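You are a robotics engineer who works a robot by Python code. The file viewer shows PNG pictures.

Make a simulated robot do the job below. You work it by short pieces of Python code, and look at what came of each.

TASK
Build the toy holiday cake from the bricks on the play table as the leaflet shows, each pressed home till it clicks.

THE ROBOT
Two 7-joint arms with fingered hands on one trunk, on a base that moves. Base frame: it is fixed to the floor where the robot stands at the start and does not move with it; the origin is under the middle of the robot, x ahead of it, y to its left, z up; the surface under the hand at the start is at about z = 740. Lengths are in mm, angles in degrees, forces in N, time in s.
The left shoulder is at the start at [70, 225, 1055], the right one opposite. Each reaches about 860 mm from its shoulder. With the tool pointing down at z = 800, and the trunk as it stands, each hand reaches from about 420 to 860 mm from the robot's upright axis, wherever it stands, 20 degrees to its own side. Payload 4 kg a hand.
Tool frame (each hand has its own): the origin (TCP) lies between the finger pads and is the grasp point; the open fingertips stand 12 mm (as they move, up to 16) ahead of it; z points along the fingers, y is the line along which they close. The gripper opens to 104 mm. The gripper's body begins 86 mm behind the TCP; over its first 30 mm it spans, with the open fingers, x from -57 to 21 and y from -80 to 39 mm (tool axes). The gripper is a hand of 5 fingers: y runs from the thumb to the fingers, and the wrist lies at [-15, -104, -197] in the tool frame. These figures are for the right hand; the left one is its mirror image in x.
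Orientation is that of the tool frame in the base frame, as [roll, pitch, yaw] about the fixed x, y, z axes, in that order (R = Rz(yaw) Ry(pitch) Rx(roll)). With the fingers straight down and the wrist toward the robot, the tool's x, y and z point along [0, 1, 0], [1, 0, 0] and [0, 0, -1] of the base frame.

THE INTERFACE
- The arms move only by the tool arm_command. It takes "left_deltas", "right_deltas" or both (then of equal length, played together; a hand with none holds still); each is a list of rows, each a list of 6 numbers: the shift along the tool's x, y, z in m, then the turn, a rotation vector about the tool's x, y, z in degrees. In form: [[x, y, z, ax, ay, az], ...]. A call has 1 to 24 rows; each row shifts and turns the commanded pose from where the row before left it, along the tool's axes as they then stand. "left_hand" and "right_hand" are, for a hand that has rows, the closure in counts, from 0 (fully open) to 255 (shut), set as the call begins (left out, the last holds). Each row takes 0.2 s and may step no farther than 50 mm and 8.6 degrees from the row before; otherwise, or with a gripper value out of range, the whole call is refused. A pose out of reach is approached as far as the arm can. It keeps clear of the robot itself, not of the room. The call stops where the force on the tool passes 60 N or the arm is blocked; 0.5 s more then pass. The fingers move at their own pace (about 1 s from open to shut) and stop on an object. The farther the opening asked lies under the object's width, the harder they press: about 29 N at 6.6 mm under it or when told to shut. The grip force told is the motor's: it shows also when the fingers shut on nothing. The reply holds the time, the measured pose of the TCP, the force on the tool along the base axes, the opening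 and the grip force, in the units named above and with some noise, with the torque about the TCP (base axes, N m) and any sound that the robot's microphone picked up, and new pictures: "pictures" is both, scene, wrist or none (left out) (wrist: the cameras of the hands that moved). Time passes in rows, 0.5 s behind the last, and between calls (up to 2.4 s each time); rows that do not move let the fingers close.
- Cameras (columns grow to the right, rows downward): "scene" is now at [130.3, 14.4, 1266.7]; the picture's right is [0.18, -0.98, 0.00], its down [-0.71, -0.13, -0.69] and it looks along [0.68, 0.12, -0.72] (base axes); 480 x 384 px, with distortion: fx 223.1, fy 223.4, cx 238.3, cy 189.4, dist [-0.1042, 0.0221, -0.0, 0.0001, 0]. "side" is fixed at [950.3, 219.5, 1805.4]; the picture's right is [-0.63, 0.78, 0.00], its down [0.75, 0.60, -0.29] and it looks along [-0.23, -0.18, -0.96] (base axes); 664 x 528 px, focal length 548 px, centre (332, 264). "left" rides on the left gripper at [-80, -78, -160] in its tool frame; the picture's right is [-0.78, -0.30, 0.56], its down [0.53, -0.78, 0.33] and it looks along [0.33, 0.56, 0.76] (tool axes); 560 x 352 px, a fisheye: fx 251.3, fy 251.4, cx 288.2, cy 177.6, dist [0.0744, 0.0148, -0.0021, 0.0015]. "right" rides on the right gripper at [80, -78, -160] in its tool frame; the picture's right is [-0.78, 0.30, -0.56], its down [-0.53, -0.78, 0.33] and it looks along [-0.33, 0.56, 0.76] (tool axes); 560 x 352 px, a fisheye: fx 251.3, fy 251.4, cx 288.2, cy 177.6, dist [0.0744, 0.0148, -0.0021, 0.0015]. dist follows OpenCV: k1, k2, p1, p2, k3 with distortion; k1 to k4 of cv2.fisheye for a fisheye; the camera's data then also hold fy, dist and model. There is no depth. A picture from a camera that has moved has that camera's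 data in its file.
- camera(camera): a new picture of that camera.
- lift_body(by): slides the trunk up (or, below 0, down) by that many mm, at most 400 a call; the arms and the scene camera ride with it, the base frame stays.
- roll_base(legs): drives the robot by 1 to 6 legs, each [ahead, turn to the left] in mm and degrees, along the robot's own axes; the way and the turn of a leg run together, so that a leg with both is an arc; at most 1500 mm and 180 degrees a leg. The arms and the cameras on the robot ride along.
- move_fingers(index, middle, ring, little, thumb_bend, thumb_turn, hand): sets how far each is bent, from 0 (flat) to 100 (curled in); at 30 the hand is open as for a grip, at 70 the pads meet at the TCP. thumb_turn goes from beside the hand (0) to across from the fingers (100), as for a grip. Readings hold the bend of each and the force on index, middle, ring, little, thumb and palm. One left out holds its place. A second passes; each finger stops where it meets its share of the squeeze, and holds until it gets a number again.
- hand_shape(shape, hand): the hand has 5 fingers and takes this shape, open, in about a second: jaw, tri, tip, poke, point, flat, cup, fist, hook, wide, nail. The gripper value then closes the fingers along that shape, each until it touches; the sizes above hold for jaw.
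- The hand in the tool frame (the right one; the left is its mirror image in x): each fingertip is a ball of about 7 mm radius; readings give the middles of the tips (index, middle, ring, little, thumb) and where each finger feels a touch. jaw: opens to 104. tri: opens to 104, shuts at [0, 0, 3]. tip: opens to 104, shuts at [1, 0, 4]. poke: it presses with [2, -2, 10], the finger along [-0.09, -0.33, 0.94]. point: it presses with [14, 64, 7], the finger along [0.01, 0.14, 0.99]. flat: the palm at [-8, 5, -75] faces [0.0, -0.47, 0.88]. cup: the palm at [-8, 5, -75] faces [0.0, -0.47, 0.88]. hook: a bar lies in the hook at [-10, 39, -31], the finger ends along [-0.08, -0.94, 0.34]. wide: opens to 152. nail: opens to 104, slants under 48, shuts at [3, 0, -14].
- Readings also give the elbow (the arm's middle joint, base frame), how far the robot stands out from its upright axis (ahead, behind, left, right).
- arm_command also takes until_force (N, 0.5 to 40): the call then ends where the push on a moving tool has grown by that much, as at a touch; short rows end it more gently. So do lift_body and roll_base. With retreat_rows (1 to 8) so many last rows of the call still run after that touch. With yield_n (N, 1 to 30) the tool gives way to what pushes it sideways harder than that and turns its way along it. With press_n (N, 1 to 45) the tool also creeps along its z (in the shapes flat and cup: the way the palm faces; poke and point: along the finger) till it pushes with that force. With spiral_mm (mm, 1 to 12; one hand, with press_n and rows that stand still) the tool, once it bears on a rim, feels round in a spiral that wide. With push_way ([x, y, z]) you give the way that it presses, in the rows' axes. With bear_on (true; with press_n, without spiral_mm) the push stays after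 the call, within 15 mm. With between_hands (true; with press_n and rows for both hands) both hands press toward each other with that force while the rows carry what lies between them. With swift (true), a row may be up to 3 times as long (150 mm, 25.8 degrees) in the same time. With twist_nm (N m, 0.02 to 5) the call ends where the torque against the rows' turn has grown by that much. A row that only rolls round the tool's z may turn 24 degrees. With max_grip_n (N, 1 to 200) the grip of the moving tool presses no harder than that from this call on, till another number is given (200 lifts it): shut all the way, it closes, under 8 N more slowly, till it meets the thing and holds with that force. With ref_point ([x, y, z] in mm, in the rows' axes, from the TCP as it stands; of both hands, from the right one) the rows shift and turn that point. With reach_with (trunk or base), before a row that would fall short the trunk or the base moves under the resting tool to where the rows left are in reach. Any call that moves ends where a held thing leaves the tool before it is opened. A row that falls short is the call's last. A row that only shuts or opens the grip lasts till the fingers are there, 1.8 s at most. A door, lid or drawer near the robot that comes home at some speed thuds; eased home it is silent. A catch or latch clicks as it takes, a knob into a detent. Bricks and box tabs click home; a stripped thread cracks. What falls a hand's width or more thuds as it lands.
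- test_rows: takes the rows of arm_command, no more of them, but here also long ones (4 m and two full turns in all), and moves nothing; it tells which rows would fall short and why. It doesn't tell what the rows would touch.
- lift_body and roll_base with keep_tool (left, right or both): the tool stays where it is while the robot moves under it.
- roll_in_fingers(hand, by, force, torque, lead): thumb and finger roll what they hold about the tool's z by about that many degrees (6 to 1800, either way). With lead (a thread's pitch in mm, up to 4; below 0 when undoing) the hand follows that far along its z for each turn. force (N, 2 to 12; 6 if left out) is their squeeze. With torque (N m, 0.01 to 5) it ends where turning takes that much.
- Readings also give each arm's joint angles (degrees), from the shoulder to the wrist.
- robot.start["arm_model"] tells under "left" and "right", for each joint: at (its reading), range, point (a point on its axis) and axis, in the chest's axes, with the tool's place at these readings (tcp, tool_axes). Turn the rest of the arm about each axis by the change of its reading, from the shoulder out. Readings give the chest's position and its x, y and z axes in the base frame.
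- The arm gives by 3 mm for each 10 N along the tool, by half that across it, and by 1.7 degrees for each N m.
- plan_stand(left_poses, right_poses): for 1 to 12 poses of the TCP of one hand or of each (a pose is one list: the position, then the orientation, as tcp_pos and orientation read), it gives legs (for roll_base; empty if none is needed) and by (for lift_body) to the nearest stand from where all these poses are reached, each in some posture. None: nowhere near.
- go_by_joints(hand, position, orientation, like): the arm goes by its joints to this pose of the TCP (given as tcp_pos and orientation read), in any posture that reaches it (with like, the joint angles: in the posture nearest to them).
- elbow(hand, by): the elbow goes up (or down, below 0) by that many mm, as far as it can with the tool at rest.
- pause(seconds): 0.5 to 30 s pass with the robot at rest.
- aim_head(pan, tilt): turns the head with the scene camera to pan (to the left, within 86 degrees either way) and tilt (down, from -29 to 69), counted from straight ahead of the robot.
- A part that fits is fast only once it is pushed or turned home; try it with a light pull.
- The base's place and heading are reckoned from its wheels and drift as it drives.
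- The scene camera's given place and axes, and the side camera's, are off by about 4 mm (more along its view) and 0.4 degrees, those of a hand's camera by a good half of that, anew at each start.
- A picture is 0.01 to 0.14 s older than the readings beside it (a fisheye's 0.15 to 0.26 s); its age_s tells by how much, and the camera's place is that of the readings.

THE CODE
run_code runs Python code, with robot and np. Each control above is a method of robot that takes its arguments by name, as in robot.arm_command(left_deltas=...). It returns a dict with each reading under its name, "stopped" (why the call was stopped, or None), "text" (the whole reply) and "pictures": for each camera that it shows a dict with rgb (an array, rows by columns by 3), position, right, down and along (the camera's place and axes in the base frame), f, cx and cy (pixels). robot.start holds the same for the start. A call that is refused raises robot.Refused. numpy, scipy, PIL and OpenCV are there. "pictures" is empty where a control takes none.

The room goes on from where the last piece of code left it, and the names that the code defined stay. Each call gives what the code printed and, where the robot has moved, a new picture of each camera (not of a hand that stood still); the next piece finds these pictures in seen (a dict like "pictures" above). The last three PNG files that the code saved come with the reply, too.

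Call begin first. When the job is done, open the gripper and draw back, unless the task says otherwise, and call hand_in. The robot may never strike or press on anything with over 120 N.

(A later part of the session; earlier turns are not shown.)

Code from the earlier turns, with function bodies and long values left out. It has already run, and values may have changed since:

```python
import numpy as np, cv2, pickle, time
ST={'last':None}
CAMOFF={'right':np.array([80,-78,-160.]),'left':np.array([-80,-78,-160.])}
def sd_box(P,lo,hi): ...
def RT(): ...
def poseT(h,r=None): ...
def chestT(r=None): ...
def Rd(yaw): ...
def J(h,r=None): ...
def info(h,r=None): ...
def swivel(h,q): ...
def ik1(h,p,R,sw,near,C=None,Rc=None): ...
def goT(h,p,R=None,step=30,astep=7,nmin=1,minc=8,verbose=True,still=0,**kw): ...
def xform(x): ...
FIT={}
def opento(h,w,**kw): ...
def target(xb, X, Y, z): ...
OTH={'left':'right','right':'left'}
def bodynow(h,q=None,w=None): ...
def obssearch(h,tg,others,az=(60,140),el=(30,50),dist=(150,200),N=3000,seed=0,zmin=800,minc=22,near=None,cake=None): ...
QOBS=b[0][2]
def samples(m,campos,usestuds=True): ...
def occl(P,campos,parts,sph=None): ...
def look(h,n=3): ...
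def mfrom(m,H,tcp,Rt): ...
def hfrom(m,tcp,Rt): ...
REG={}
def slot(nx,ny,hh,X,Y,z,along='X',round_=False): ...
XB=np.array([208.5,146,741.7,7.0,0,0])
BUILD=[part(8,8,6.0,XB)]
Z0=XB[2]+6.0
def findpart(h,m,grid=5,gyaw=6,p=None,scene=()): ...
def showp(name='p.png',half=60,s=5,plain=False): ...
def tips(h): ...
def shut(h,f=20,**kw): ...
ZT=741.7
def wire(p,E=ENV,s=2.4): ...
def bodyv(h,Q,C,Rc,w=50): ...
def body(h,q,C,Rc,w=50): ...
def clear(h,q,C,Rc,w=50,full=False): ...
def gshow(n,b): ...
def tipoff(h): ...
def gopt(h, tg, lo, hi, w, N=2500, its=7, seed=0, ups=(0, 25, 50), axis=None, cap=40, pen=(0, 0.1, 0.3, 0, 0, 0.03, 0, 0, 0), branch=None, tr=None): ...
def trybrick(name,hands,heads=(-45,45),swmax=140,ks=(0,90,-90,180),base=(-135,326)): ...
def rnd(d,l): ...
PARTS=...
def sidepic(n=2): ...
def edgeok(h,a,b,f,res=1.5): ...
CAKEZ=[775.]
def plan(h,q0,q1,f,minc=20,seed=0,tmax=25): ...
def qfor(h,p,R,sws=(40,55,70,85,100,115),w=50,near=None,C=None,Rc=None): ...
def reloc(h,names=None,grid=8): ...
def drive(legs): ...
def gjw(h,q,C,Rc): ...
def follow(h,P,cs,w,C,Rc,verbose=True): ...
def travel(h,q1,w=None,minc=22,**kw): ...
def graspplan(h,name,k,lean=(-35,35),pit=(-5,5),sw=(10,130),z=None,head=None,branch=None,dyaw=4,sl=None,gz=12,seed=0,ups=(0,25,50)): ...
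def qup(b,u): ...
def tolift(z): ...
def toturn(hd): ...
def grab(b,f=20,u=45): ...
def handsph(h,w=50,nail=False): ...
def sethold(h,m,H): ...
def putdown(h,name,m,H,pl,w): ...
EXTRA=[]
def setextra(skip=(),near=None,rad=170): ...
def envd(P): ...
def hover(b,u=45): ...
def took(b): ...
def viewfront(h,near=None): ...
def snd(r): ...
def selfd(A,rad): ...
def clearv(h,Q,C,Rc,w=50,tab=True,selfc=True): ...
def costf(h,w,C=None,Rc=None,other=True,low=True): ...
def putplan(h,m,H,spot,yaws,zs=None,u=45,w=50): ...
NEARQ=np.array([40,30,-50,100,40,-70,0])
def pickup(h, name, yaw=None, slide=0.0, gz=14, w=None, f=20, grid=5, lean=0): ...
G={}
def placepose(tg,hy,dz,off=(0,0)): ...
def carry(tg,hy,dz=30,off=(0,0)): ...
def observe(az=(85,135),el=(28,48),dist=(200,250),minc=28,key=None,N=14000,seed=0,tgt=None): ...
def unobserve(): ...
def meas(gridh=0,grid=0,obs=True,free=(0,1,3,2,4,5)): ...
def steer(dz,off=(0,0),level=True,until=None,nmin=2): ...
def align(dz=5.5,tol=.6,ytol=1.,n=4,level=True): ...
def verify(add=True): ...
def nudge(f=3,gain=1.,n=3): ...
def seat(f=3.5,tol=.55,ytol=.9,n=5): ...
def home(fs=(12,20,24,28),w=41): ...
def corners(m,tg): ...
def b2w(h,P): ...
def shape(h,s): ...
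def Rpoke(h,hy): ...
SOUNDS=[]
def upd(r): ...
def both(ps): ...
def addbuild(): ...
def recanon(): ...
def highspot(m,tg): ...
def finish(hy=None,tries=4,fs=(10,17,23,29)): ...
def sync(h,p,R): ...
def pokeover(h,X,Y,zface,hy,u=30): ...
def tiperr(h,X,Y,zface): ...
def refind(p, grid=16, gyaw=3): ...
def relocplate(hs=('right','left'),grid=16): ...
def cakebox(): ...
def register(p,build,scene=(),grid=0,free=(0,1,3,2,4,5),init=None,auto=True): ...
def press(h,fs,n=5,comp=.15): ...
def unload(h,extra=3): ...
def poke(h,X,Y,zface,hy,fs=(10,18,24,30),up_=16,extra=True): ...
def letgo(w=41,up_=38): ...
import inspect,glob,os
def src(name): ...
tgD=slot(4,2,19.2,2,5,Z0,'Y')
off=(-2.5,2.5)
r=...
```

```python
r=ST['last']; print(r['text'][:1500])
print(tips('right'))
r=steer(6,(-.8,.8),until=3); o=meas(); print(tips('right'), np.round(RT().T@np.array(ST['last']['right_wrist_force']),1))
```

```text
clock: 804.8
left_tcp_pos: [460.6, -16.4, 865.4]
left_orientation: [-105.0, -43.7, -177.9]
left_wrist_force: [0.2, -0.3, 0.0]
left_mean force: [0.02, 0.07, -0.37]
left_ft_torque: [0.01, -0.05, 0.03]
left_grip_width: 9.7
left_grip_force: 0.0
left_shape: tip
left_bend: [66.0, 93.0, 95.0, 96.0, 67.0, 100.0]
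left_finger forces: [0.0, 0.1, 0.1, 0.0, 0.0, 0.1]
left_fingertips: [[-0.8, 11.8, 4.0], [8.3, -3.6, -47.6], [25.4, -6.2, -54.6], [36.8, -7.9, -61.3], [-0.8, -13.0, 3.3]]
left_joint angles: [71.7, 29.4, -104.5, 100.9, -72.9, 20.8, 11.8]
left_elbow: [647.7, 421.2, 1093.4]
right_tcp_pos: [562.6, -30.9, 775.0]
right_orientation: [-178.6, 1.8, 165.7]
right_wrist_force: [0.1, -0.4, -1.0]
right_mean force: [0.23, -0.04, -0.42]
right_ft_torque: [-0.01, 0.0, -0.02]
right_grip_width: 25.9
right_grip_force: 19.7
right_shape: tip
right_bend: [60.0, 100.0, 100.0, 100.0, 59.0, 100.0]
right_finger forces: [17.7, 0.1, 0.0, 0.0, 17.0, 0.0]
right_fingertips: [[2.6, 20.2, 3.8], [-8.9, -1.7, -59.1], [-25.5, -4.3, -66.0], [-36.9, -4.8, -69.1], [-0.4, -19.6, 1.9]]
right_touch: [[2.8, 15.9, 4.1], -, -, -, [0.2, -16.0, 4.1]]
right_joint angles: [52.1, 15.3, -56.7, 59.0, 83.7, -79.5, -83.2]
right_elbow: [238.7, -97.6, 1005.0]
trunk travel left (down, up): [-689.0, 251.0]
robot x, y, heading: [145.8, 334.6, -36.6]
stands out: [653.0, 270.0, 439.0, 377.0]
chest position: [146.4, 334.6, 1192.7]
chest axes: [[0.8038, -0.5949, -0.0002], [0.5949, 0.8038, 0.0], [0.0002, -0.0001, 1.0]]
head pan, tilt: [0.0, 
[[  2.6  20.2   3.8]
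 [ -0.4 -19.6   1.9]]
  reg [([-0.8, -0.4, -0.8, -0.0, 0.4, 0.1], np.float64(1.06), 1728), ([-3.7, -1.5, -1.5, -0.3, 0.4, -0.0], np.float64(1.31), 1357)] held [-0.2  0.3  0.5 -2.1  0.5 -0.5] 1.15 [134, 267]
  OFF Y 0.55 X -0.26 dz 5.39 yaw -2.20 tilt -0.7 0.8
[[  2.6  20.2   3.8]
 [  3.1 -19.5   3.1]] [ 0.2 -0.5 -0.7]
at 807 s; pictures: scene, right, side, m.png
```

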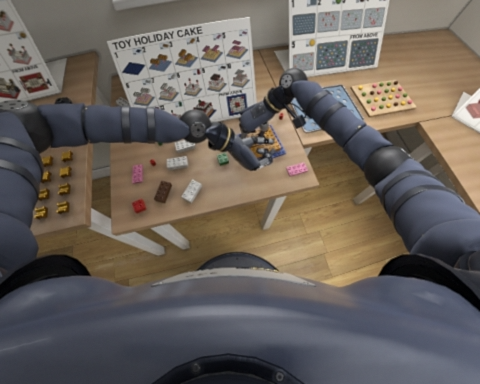

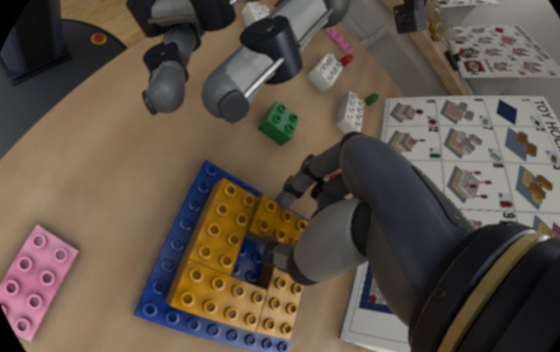

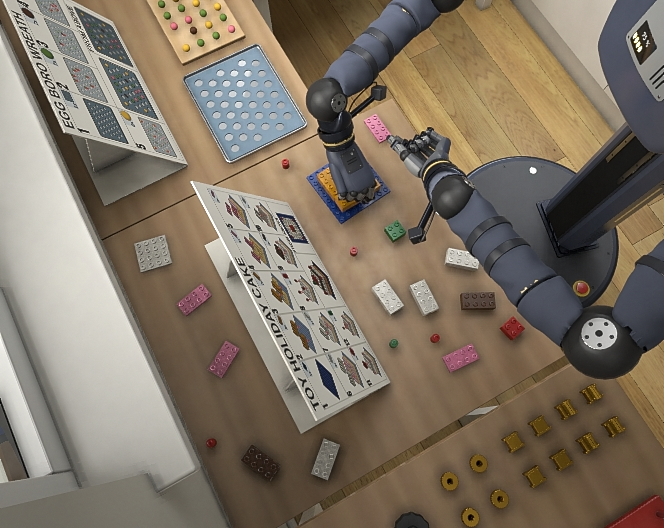

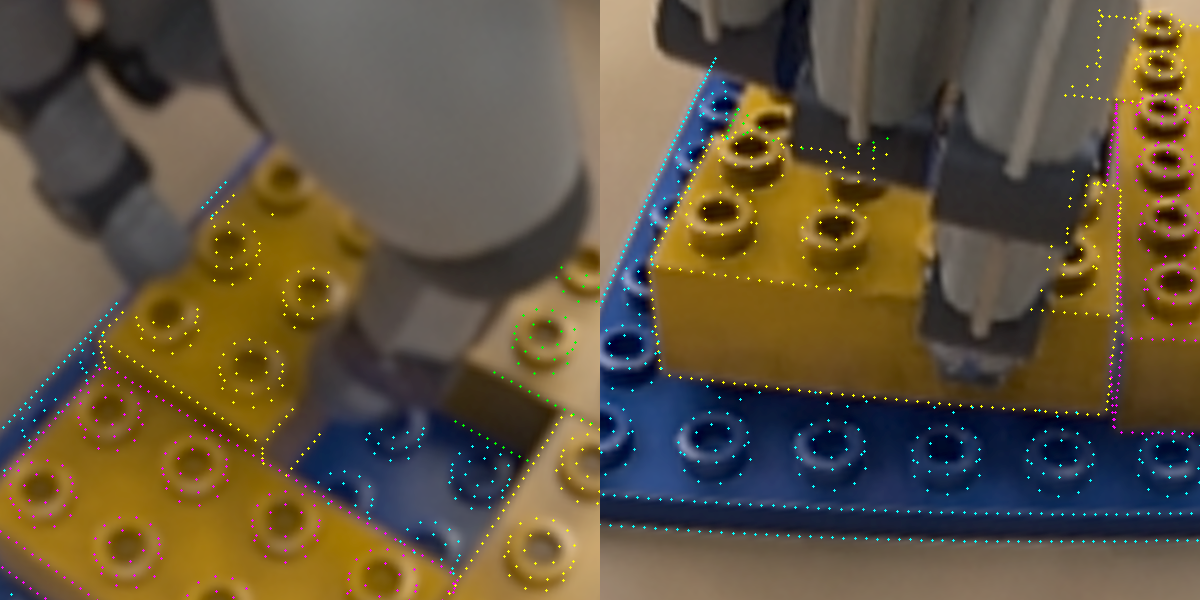

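```python
ok=seat(); print(ok, tips('right'))
```

```text
press 3.5 z 772.6 F [0.1 0.6 2.3] w 26.2 
  reg [([-2.1, -2.6, 0.2, -1.1, 0.4, 0.1], np.float64(1.07), 1708), ([-4.2, -2.4, -1.6, -0.7, 0.4, 0.0], np.float64(1.34), 1323)] held [-1.5 -1.   1.1 -3.  -1.3  0.9] 1.18 [132, 279]
  OFF Y 0.55 X -1.20 dz 4.01 yaw -4.13 tilt 0.5 -0.3
   nudge F [-0.2  0.9  4.6] [] None
  reg [([-2.6, -2.3, -0.4, -1.0, 0.5, 0.1], np.float64(1.08), 1710), ([-4.7, -2.9, -1.7, -0.7, 0.5, 0.1], np.float64(1.33), 1287)] held [-0.4  0.2 -1.  -1.6 -0.1  0. ] 1.13 [135, 249]
  OFF Y 0.01 X -0.75 dz 4.03 yaw -1.99 tilt 0.7 -0.5
   nudge F [-0.1  0.2  4.6] [] None
  reg [([-2.2, -5.6, -1.3, -1.9, 0.5, 0.2], np.float64(1.11), 1703), ([-4.0, -4.5, -1.6, -1.7, 0.5, 0.1], np.float64(1.33), 1289)] held [ 3.6 -1.9 -0.5 -4.   0.2  0.3] 1.2 [133, 260]
  OFF Y 0.43 X -0.66 dz 3.95 yaw -3.14 tilt 0.7 -0.6
   nudge F [-1.6  0.2  4. ] [] None
  reg [([-0.0, -3.5, -1.5, -1.3, 0.6, 0.2], np.float64(1.12), 1804), ([-2.5, -4.9, -1.7, -1.1, 0.5, 0.1], np.float64(1.33), 1274)] held [ 0.9  2.9  0.8  2.6 -0.1 -0.2] 1.17 [126, 226]
  OFF Y 0.17 X -0.77 dz 4.08 yaw 2.11 tilt 0.8 -0.5
   nudge F [0.1 0.5 4.5] [] None
  reg [([0.5, -4.2, -0.9, -1.1, 0.5, 0.3], np.float64(1.1), 1747), ([-2.7, -5.1, -1.5, -0.9, 0.5, 0.1], np.float64(1.35), 1332)] held [ 1.9  0.1  0.5  4.7 -0.3 -0.2] 1.12 [132, 244]
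  OFF Y 2.09 X -0.46 dz 4.12 yaw 4.76 tilt 1.0 -0.3
   nudge F [ 2.1 -0.7  2.9] [] None
  reg [([-1.4, -3.6, -1.0, -1.0, 0.5, 0.2], np.float64(1.07), 1713), ([-3.1, -4.8, -1.8, -1.0, 0.5, 0.1], np.float64(1.36), 1307)] held [-2.   0.5 -0.6 -0.5  1.  -1. ] 1.17 [124, 230]
  OFF Y -0.01 X 0.52 dz 3.51 yaw -0.56 tilt 0.2 0.6
True [[ -0.5  18.7   4.9]
 [  0.3 -21.5   2.3]]
at 821 s; pictures: scene, right, side, m.png
```

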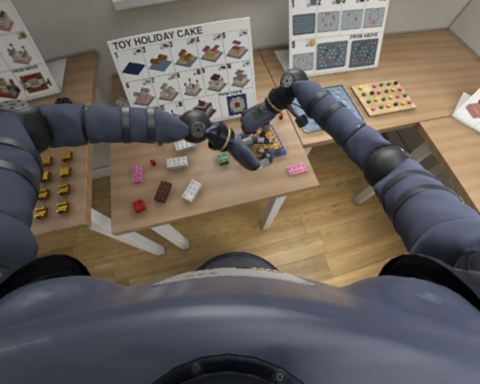

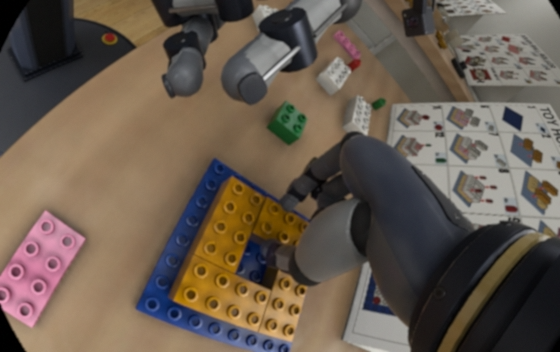

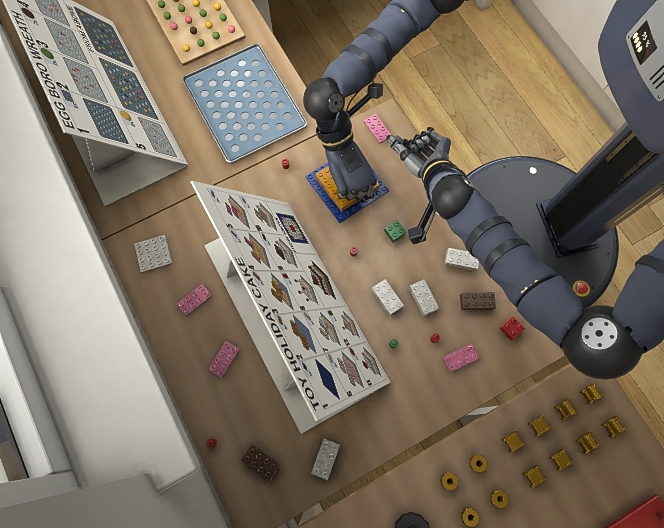

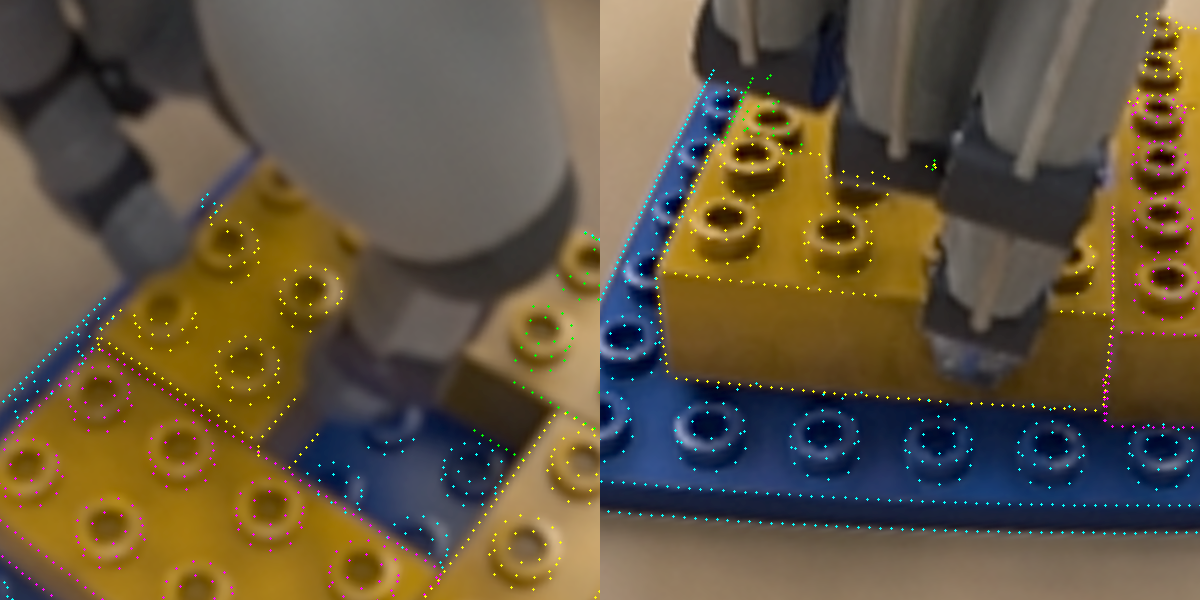

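```python
ck=press('right',[8]); o=meas(); letgo(40); o=verify(add=False); REG['right']=G['ps'][0]['reg']
```

```text
press 8 z 771.7 F [ 0.5 -0.4  6.7] w 24.0 
  reg [([-1.2, -5.1, -0.4, -1.2, 0.5, 0.2], np.float64(1.06), 1715), ([-3.1, -4.7, -1.7, -1.0, 0.5, 0.1], np.float64(1.32), 1341)] held [-1.1 -1.   0.4 -0.  -0.3  0. ] 1.13 [120, 247]
  OFF Y -0.05 X 0.26 dz 3.22 yaw -0.30 tilt 0.4 0.5
   open F [-0.   0.5  0.6]
  FINAL Y -0.04 X 0.09 dz 3.25 yaw -0.22 tilt 0.0 -0.8 s 1.34 reg [[-1.3, -3.7, -0.3, -1.4, 0.4, 0.1], [-3.2, -4.6, -1.6, -1.0, 0.4, 0.1]]
at 828 s; pictures: scene, right, side, m.png
```

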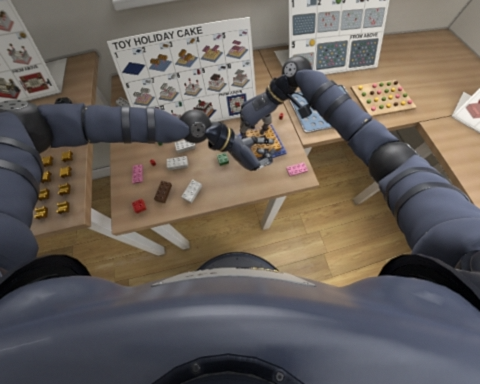

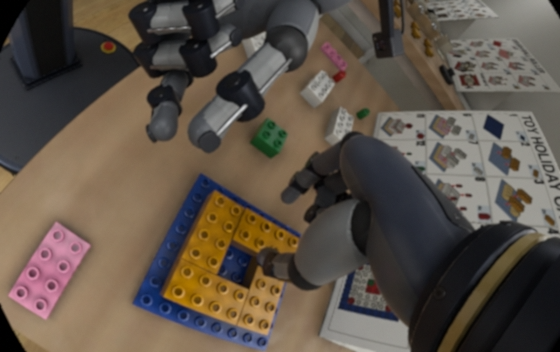

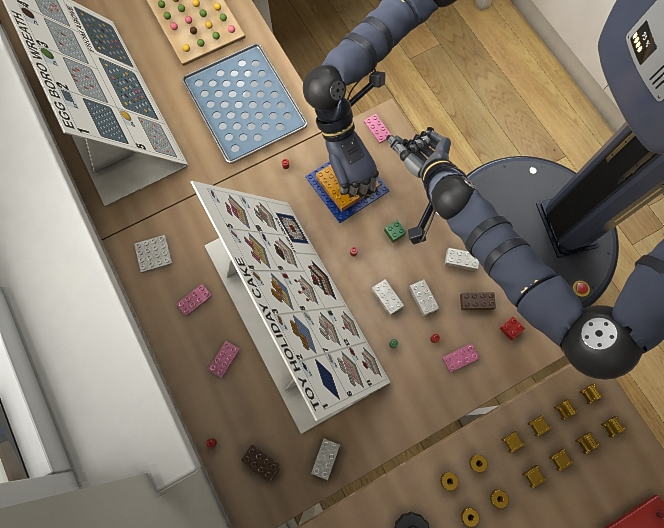

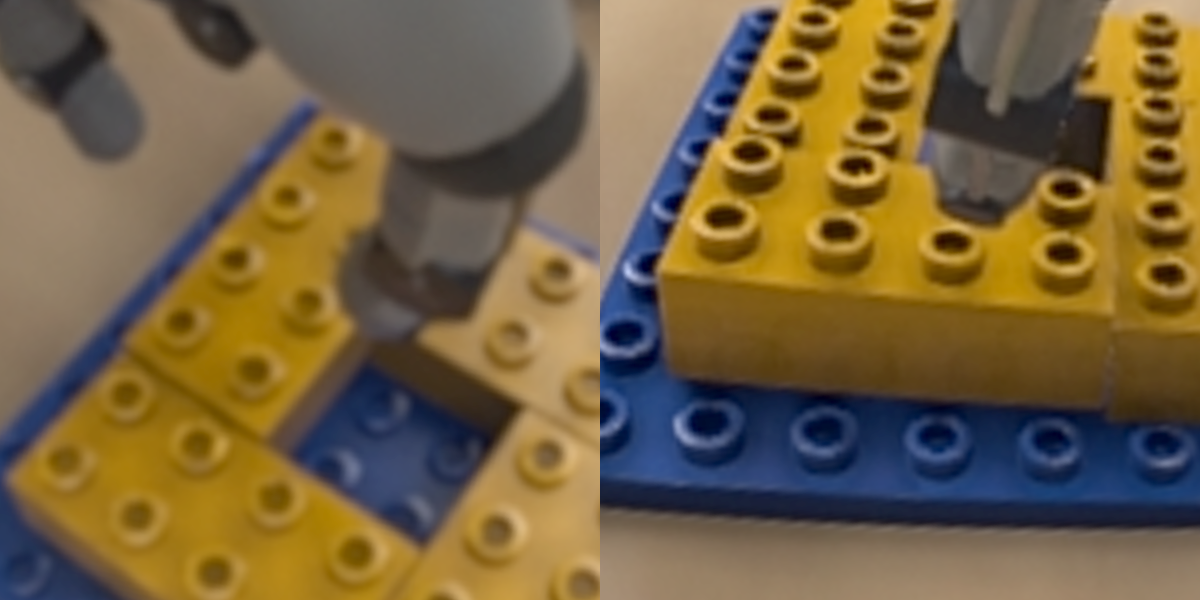

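```python
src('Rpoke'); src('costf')
def handgap(h,p,R):
    C,Rc=chestT(); q,mg=ik1(h,np.array(p,float),R,swivel(h,J(h)),J(h)); A=body(h,q,C,Rc,20); B=bodynow(OTH[h])
    D=np.linalg.norm(A[:,None,:3]-B[None,:,:3],axis=2)-A[:,None,3]-B[None,:,3]; return round(D.min()),round(mg)
for hy in (20,45,60,75):
    print(hy,[handgap('right',target(XB,2,5,Z0+27+u),Rpoke('right',hy)) for u in (0,35)])
```

```text
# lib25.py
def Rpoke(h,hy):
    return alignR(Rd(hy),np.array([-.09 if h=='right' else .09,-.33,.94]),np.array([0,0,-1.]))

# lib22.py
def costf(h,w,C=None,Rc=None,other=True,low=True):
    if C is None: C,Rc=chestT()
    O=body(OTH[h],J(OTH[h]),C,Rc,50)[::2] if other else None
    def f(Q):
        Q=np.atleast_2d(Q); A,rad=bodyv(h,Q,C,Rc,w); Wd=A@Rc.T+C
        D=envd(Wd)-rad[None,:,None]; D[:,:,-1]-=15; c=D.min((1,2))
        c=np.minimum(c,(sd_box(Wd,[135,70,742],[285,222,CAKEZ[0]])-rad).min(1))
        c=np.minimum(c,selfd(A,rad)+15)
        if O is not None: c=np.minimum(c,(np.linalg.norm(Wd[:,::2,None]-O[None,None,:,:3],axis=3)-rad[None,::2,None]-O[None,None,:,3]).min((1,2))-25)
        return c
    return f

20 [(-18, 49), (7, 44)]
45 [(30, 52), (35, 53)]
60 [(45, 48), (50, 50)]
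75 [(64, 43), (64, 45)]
at 828 s; pictures: none, as the robot has not moved
```

```python
ck=finish(58); print(ck,SOUNDS[-3:])
```

```text
poke at 2.0 5.0 corners [2.8 2.8 3.7 3.7]
   press 4 z 778.6 F [-0.6  0.   1.9] w 0.0 
   press 10 z 776.3 F [-1.3 -0.1  8. ] w 0.0 
   press 17 z 775.3 F [-1.5 -0.  15.3] w 0.0 
   press 23 z 775.6 F [-2.6 -1.2 22.1] w 0.0 
   press 29 z 775.2 F [-3.9 -2.2 28.5] w 0.0 
   tip at [ 2.6 -1.   3.4]
   (wide search right: 0.32 -> 1.00)
   (wide search left: 0.60 -> 1.38)
  FINAL Y 0.01 X 0.47 dz 0.37 yaw -0.98 tilt -1.8 0.7 s 1.11 reg [[-8.2, -10.3, -0.7, 0.1, 0.5, 0.2], [-9.5, -11.7, -1.7, 0.1, 0.4, 0.1]]
  poke at 2.5 4.5 corners [ 1.3  0.3  0.5 -0.5]
   press 4 z 777.5 F [-0.2 -0.2  2. ] w 0.0 
   press 10 z 776.9 F [-1.9 -1.4  8.1] w 0.0 
   >>> heard: click at 851.8
   press 17 z 776.2 F [-2.4 -2.2 15.8] w 0.0 
   tip at [3.7 0.  3.8]
  FINAL Y 0.15 X 0.30 dz 0.28 yaw -0.02 tilt -0.9 -0.3 s 1.19 reg [[-3.4, -7.2, -1.1, -0.0, 0.4, 0.2], [-6.7, -7.4, -1.7, 0.1, 0.5, 0.1]]
True [(643.0, 'heard: click'), (751.8, 'heard: click'), (851.8, 'heard: click')]
at 855 s; pictures: scene, right, side, m.png
```

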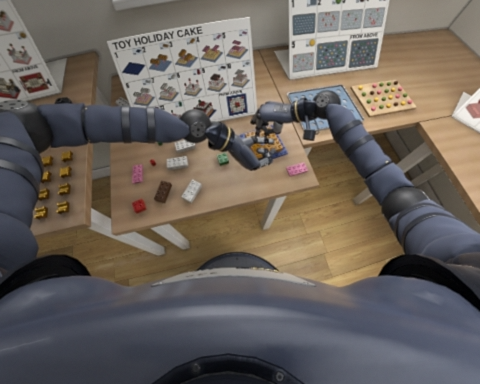

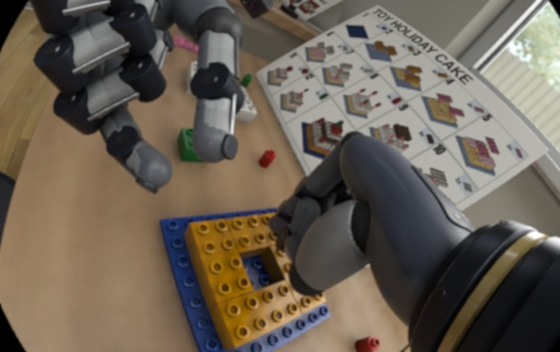

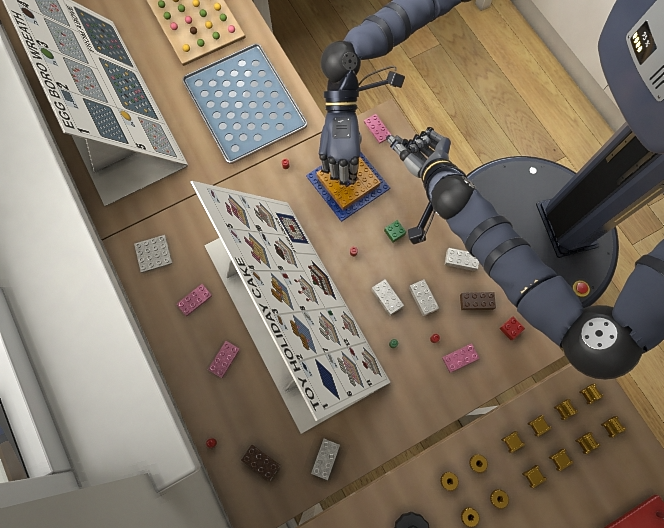

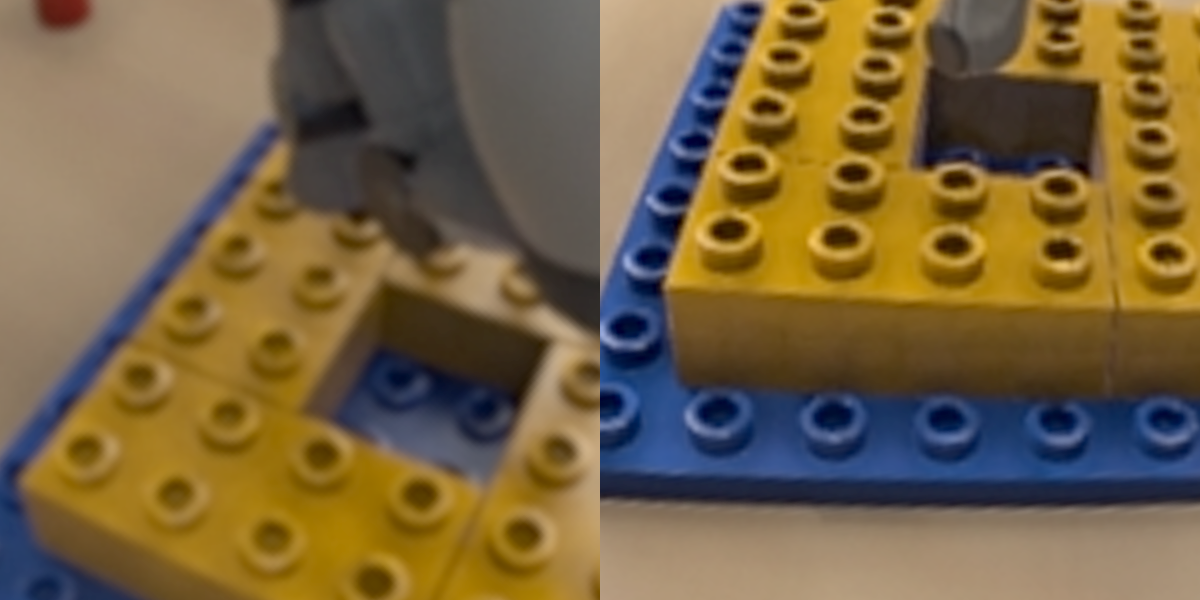

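```python
addbuild()
p=poseT('right')[0]; goT('right',[p[0],p[1],850],verbose=False); unobserve()
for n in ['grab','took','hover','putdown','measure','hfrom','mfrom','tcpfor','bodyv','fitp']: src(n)
import re
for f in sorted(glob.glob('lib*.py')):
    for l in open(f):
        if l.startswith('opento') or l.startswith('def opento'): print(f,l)
```

```text
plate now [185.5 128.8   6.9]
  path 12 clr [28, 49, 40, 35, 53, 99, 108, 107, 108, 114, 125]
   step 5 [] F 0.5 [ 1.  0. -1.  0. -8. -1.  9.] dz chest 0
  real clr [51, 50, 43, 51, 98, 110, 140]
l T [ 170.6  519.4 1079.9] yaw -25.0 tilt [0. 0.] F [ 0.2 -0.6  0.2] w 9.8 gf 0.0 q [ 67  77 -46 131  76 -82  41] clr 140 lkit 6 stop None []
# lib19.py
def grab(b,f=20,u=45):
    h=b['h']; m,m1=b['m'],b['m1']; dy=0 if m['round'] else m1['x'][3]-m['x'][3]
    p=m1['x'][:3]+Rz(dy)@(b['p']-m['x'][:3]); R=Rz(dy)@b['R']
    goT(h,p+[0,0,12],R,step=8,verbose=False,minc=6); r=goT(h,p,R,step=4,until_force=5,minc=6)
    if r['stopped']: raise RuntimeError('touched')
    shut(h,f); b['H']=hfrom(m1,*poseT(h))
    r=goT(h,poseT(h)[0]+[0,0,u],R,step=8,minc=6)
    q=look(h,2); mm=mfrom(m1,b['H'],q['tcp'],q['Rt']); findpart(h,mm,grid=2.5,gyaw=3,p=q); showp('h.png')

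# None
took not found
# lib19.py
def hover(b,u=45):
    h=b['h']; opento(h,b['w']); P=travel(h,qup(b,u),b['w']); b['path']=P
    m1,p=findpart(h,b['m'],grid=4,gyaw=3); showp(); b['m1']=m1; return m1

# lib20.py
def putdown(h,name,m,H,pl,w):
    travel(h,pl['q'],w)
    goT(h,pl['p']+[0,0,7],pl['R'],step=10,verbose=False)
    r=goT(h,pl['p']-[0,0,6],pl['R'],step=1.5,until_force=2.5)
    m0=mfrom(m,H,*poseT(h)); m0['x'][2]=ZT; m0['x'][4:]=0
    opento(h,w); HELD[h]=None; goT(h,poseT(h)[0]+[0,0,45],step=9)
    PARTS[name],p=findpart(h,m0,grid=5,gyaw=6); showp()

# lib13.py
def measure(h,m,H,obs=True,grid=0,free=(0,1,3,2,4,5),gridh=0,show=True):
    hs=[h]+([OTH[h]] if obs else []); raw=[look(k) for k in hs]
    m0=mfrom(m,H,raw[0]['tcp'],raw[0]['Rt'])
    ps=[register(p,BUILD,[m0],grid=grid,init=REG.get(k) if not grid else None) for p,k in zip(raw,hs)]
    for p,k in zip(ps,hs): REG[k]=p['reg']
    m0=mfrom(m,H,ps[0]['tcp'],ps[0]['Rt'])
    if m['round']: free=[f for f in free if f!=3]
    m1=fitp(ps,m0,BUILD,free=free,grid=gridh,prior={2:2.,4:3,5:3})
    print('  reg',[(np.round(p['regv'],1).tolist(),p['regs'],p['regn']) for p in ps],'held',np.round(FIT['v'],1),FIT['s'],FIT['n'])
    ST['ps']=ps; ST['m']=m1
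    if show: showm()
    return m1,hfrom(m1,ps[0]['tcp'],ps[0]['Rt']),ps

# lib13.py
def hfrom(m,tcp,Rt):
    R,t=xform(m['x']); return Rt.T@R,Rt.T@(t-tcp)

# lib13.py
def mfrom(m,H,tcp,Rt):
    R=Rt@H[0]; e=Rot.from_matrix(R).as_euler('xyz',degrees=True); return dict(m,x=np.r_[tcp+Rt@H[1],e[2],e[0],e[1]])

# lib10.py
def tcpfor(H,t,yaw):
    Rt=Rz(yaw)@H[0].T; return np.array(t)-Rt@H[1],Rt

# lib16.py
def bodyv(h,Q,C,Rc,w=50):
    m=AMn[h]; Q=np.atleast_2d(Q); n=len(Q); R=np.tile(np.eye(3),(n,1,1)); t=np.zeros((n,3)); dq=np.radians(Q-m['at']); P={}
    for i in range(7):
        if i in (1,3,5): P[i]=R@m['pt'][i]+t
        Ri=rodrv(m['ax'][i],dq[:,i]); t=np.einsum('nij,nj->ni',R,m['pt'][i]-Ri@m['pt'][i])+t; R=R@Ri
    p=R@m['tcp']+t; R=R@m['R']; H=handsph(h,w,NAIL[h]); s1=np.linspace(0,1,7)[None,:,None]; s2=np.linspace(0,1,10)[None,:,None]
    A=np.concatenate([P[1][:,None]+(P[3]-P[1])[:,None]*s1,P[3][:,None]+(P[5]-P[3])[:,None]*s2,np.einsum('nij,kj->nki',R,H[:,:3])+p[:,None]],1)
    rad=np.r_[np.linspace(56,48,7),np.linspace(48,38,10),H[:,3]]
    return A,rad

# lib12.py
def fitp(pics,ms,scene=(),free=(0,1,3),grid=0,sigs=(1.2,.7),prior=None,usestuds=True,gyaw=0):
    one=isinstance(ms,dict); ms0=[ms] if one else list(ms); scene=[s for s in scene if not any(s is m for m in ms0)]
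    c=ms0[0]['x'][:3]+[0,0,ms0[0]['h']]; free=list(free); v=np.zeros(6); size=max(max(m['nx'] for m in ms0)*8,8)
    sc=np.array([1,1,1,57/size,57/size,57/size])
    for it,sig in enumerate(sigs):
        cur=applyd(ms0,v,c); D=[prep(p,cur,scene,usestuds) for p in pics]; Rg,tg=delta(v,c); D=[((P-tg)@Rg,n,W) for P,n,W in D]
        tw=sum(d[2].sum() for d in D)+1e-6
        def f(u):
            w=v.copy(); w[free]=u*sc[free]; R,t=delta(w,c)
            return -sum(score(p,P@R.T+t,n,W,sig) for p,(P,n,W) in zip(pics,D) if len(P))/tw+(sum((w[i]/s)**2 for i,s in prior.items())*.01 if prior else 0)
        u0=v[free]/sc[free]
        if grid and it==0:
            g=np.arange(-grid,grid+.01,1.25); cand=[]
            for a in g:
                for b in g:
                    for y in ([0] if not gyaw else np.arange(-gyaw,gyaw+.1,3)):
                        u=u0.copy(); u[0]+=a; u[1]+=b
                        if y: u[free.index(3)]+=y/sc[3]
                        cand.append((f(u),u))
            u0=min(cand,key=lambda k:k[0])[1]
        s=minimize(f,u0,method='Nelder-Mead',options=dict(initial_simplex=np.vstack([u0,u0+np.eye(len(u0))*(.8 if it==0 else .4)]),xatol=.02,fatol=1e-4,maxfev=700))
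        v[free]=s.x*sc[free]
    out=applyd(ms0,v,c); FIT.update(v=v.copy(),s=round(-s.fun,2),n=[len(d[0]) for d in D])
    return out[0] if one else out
at 864 s; pictures: scene, right, left, side
```

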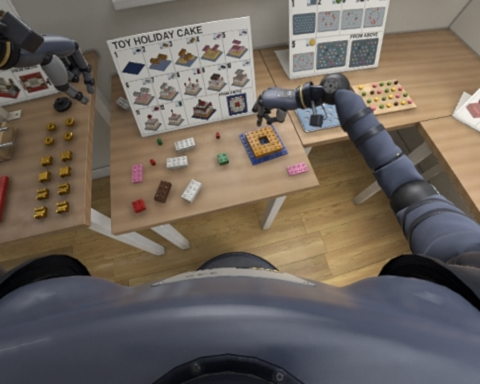

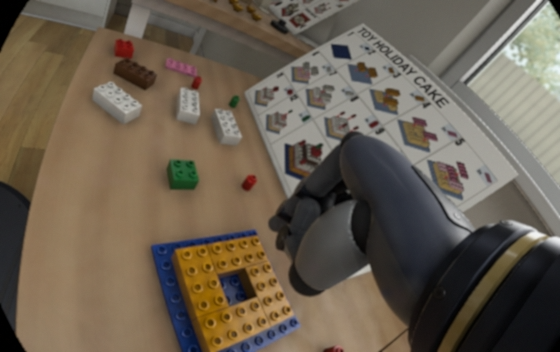

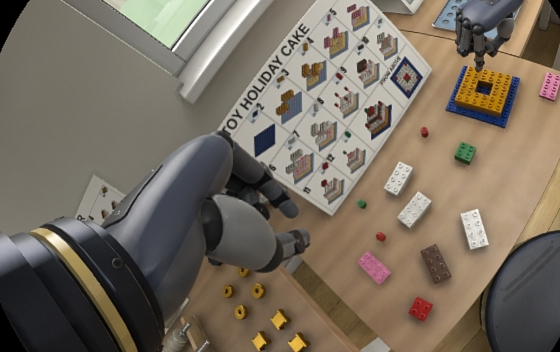

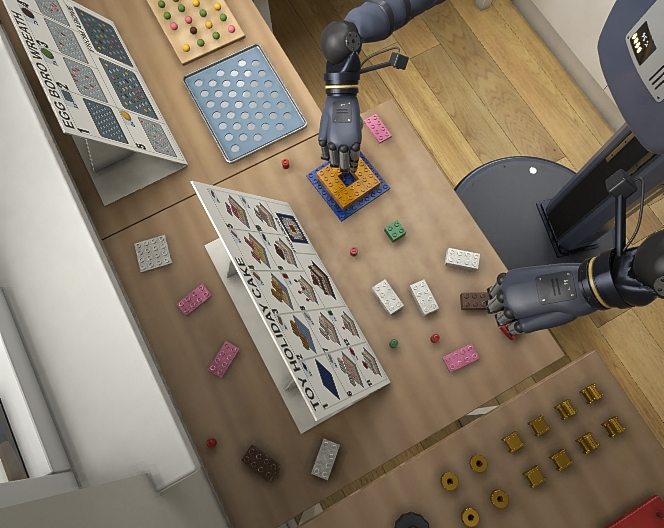

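```python
code='''
def cakebox():
    return ([XB[0]-62,XB[1]-62,742],[XB[0]+62,XB[1]+62,CAKEZ[0]])
def costf(h,w,C=None,Rc=None,other=True,low=True):
    if C is None: C,Rc=chestT()
    O=body(OTH[h],J(OTH[h]),C,Rc,50)[::2] if other else None
    lo,hi=cakebox()
    def f(Q):
        Q=np.atleast_2d(Q); A,rad=bodyv(h,Q,C,Rc,w); Wd=A@Rc.T+C
        D=envd(Wd)-rad[None,:,None]; D[:,:,-1]-=15; c=D.min((1,2))
        c=np.minimum(c,(sd_box(Wd,lo,hi)-rad).min(1))
        c=np.minimum(c,selfd(A,rad)+15)
        if O is not None: c=np.minimum(c,(np.linalg.norm(Wd[:,::2,None]-O[None,None,:,:3],axis=3)-rad[None,::2,None]-O[None,None,:,3]).min((1,2))-25)
        return c
    return f
def observe(az=(85,135),el=(28,48),dist=(200,250),minc=28,key=None,N=14000,seed=0,tgt=None):
    h=G['h']; o=OTH[h]; tg=G['tg']; C,Rc=chestT(); B=bodynow(h,w=50)
    oth=[B[::1]+[0,0,z,0] for z in (-28,0,25)]; oth=[np.vstack(oth)[np.r_[0:3*len(B):1]]]
    EXTRA.clear(); cake=cakebox(); t=np.array(tgt if tgt is not None else (tg['x'][:3]+np.r_[XB[:2],Z0+5])/2+[0,0,8])
    def los(k):
        cp=k[3]+k[4]@CAMOFF[o]; P=samples(tg,cp,False)[0]; R_,t_=xform(tg['x']); return 1-occl(P@R_.T+t_+[0,0,5],cp,BUILD,B[17:-8]+[0,0,-24,-2]).mean()
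    b=obssearch(o,t,oth,az=az,el=el,dist=dist,N=N,minc=minc,zmin=815,near=QOBS,cake=cake,seed=seed)[:25]
    if not b: raise RuntimeError('no observer pose')
    k=max(b,key=lambda k:k[0]+50*los(k)); print('  obs c %.0f'%k[1],np.round(k[2]),np.round(k[3]),'az/el',np.round(k[6]),round(k[7]),'los %.2f'%los(k))
    travel(o,k[2],20,minc=10); REG.pop(o,None); G['qobs']=k[2]
def handgap(h,p,R):
    C,Rc=chestT(); q,mg=ik1(h,np.array(p,float),R,swivel(h,J(h)),J(h)); A=body(h,q,C,Rc,20); B=bodynow(OTH[h])
    D=np.linalg.norm(A[:,None,:3]-B[None,:,:3],axis=2)-A[:,None,3]-B[None,:,3]; return round(D.min()),round(mg)
def flatpose(h,m,yaw,slide,z):
    st=180 if m['nx']!=m['ny'] else 90; base=m['x'][3]+90; yaw=base+st*np.round((yaw-base)/st)
    R=Rd(yaw); mid=tips(h).mean(0)*[1,1,0]
    return np.r_[m['x'][:2],z]+R[:,0]*slide-R@mid,R
def flathover(h,name,yaw,slide=0.,w=44,grid=5,near=None):
    m=PARTS[name]; setextra([name],m['x']); shape(h,'nail'); opento(h,w)
    p,R=flatpose(h,m,yaw,slide,ZT+36)
    travel(h,qfor(h,p,R,sws=(40,55,70,85),w=w,near=NEARQ if near is None else near),w)
    m1,pic=findpart(h,m,grid=grid,gyaw=3); showp()
    if FIT['s']<.65: raise RuntimeError('part not found')
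    PARTS[name]=m1; G.update(h=h,name=name,fy=yaw,slide=slide)
def flatgrab(f=5,u=40):
    h=G['h']; name=G['name']; m1=PARTS[name]
    p,R=flatpose(h,m1,G['fy'],G['slide'],ZT-1.5); C,Rc=chestT(); q,mg=ik1(h,p-[0,0,5],R,swivel(h,J(h)),J(h)); c=clear(h,q,C,Rc,44,True); print('  grasp clr',c)
    if c[0]<14 and c[1]!='table': raise RuntimeError('tight')
    goT(h,p+[0,0,12],R,step=8,verbose=False); r=goT(h,p,R,step=4,until_force=3,verbose=False)
    if r['stopped']: info(h); raise RuntimeError('touched')
    press(h,[3],8); print('  tips',tips(h).tolist())
    shut(h,f,n=3,press_n=3); H=hfrom(m1,*poseT(h))
    goT(h,poseT(h)[0]+[0,0,u],R,step=8,verbose=False); info(h)
    q=look(h,2); mm,_=findpart(h,mfrom(m1,H,q['tcp'],q['Rt']),grid=7.5,gyaw=6,p=q); showp('h.png')
    H=hfrom(mm,q['tcp'],q['Rt']); sethold(h,m1,H); del PARTS[name]
    G.update(h=h,m=m1,H=H,name=name); print('  H',np.round(H[1],1)); return G
'''
open('lib31.py','w').write(code); exec(code)
flathover('right','pk4',3,slide=-12)
```

```text
path 11 clr [61, 54, 49, 45, 42, 42, 44, 44, 46, 27]
  real clr [60, 53, 48, 44, 41, 45, 44, 45, 53, 27]
r T [ 68.9  35.5 777.8] yaw 3.4 tilt [0.  0.1] F [-0.4 -0.6  0. ] w 43.0 gf 0.1 q [  2  33 -19 116  25 -68  13] clr 102 table 50 stop None []
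  part [ 67.1  51.5 741.7  92.4] moved [-0.7  3.  -1.1] s 0.96 [380]
at 876 s; pictures: scene, right, side, p.png
```

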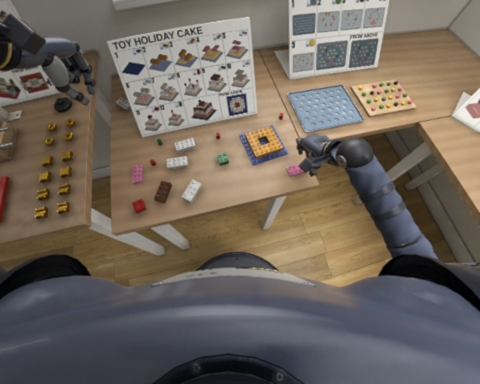

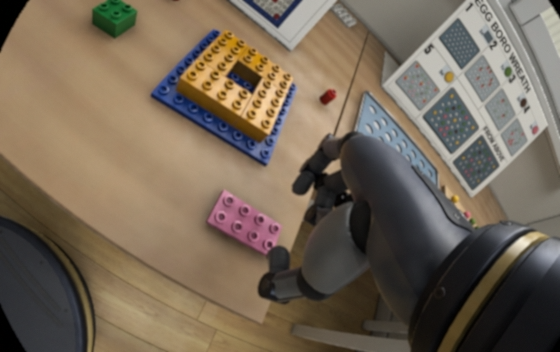

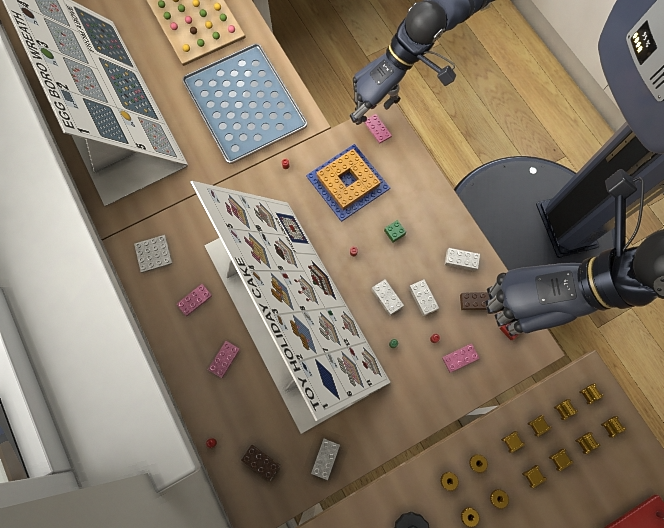

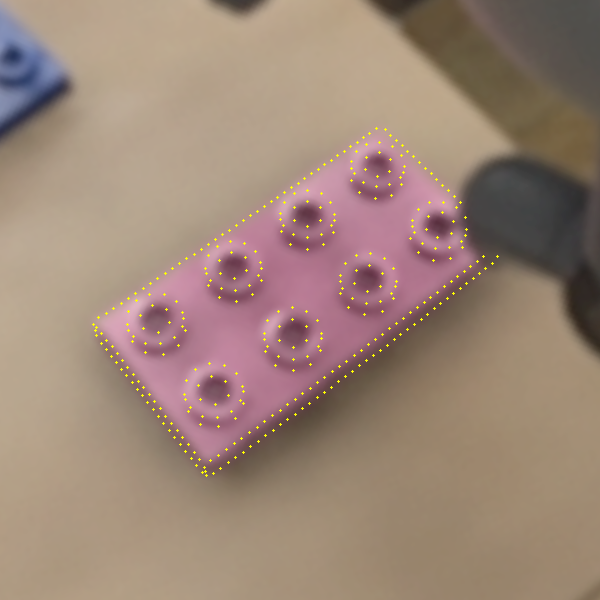

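```python
flatgrab()
```

```text
grasp clr (45.8, 'parts', 56)
   press 3 z 733.6 F [ 0.2 -0.3  1. ] w 43.8 
  tips [[0.8, 29.5, -13.5], [-0.4, -30.2, -14.7]]
r T [ 66.8  38.  733.3] yaw 2.3 tilt [ 0.  -0.3] F [0.8 0.1 2.3] w 29.5 gf 5.5 q [  0  31 -21 111  21 -62  13] clr 58 table 50 stop None []
  tips [[3.1, 18.7, -14.4], [1.8, -25.5, -15.2]] [1.6, 0.0, 0.0, 0.0, 0.9, 0.0]
r T [ 66.3  38.5 773.4] yaw 2.4 tilt [-0.1  0.1] F [-0.2  0.1  0.7] w 26.4 gf 5.3 q [  1  32 -19 117  23 -68  14] clr 97 table 50 stop None []
  part [ 64.2  52.8 782.2  93.7] moved [-2.6  0.8  1.2] s 0.75 [260]
  H [14.4 -1.6 -8.5]
at 883 s; pictures: scene, right, side, h.png
```

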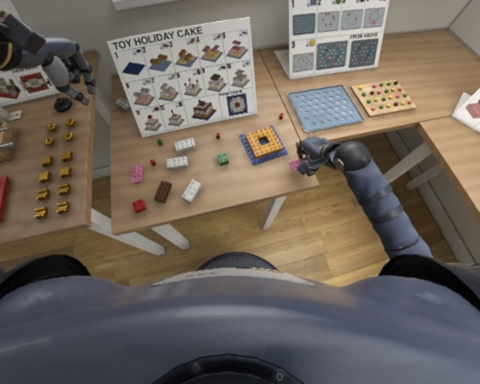

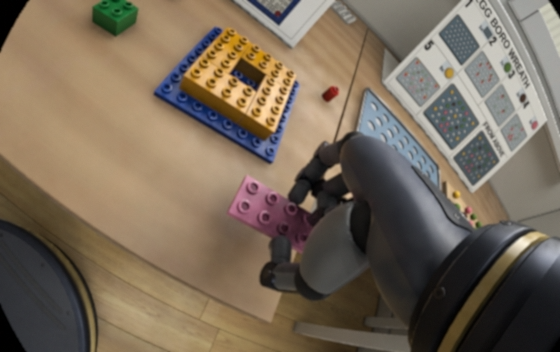

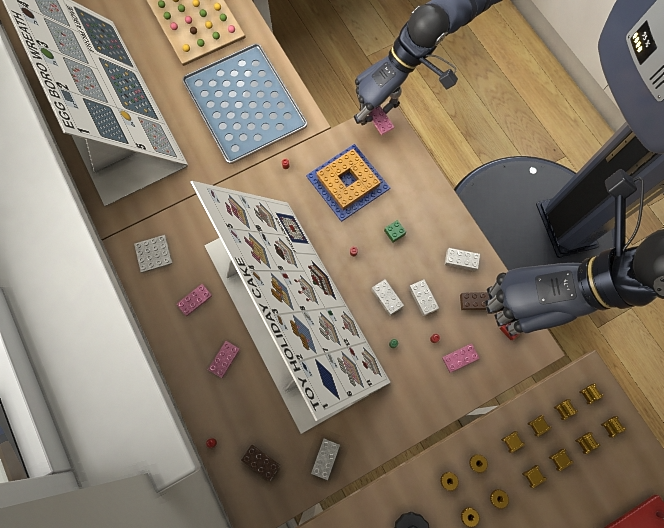

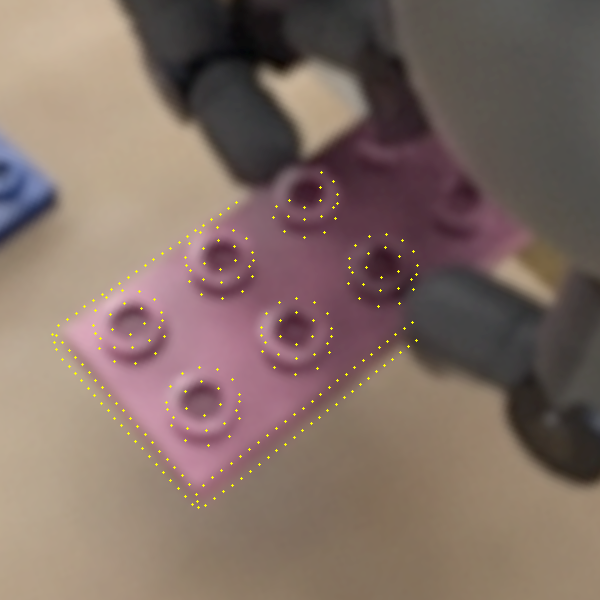

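```python
tgP1=slot(4,2,6.4,2,3,Z0+19.2,'Y'); carry(tgP1,97,dz=26); observe(); o=meas(gridh=2.5,grid=2.5); print(tips('right'),G['H'][1])
```

```text
path 10 clr [47, 44, 43, 43, 44, 44, 46, 51, 31]
  real clr [47, 45, 43, 48, 43, 46, 53, 61, 31]
r T [179.2 161.1 803.9] yaw 95.6 tilt [-0.1 -0.3] F [-0.3  0.6  0.2] w 26.5 gf 4.9 q [ 46  14 -41  66  74 -90 -79] clr 104 parts 66 stop None []
r T [181.4 162.5 786.1] yaw 95.5 tilt [-0.2 -0.3] F [-0.2  0.5  0.7] w 26.0 gf 4.9 q [ 45  13 -41  63  73 -88 -81] clr 106 table 60 stop None []
  obs c 42 [  70.   31. -110.   98.  -38.   22.  -45.] [ 69. 163. 850.] az/el [88. 29.] 205 los 0.66
  path 14 clr [131, 121, 114, 109, 106, 105, 105, 76, 53, 38, 36, 43, 40]
  real clr [103, 74, 52, 37, 42, 52, 39]
l T [ 68.  162.3 850.1] yaw 178.9 tilt [90. 35.] F [ 0.3 -0.1  0.1] w 9.8 gf 0.1 q [  69   31 -108   97  -41   23  -44] clr 95 table 24 stop None []
  reg [([0.3, 0.8, -0.3, -0.2, -0.0, 0.1], np.float64(0.99), 1650), ([-0.5, -0.8, -1.9, 0.1, 0.2, 0.1], np.float64(1.24), 1705)] held [ 2.3 -0.4 -0.5  0.   3.9 -2.6] 0.78 [250, 206]
  OFF Y 3.28 X 1.29 dz 26.76 yaw 0.26 tilt -3.2 2.9
[[  1.7  20.  -14. ]
 [  2.4 -22.8 -14.3]] [11.78 -1.85 -7.94]
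at 902 s; pictures: scene, right, left, side, m.png
```

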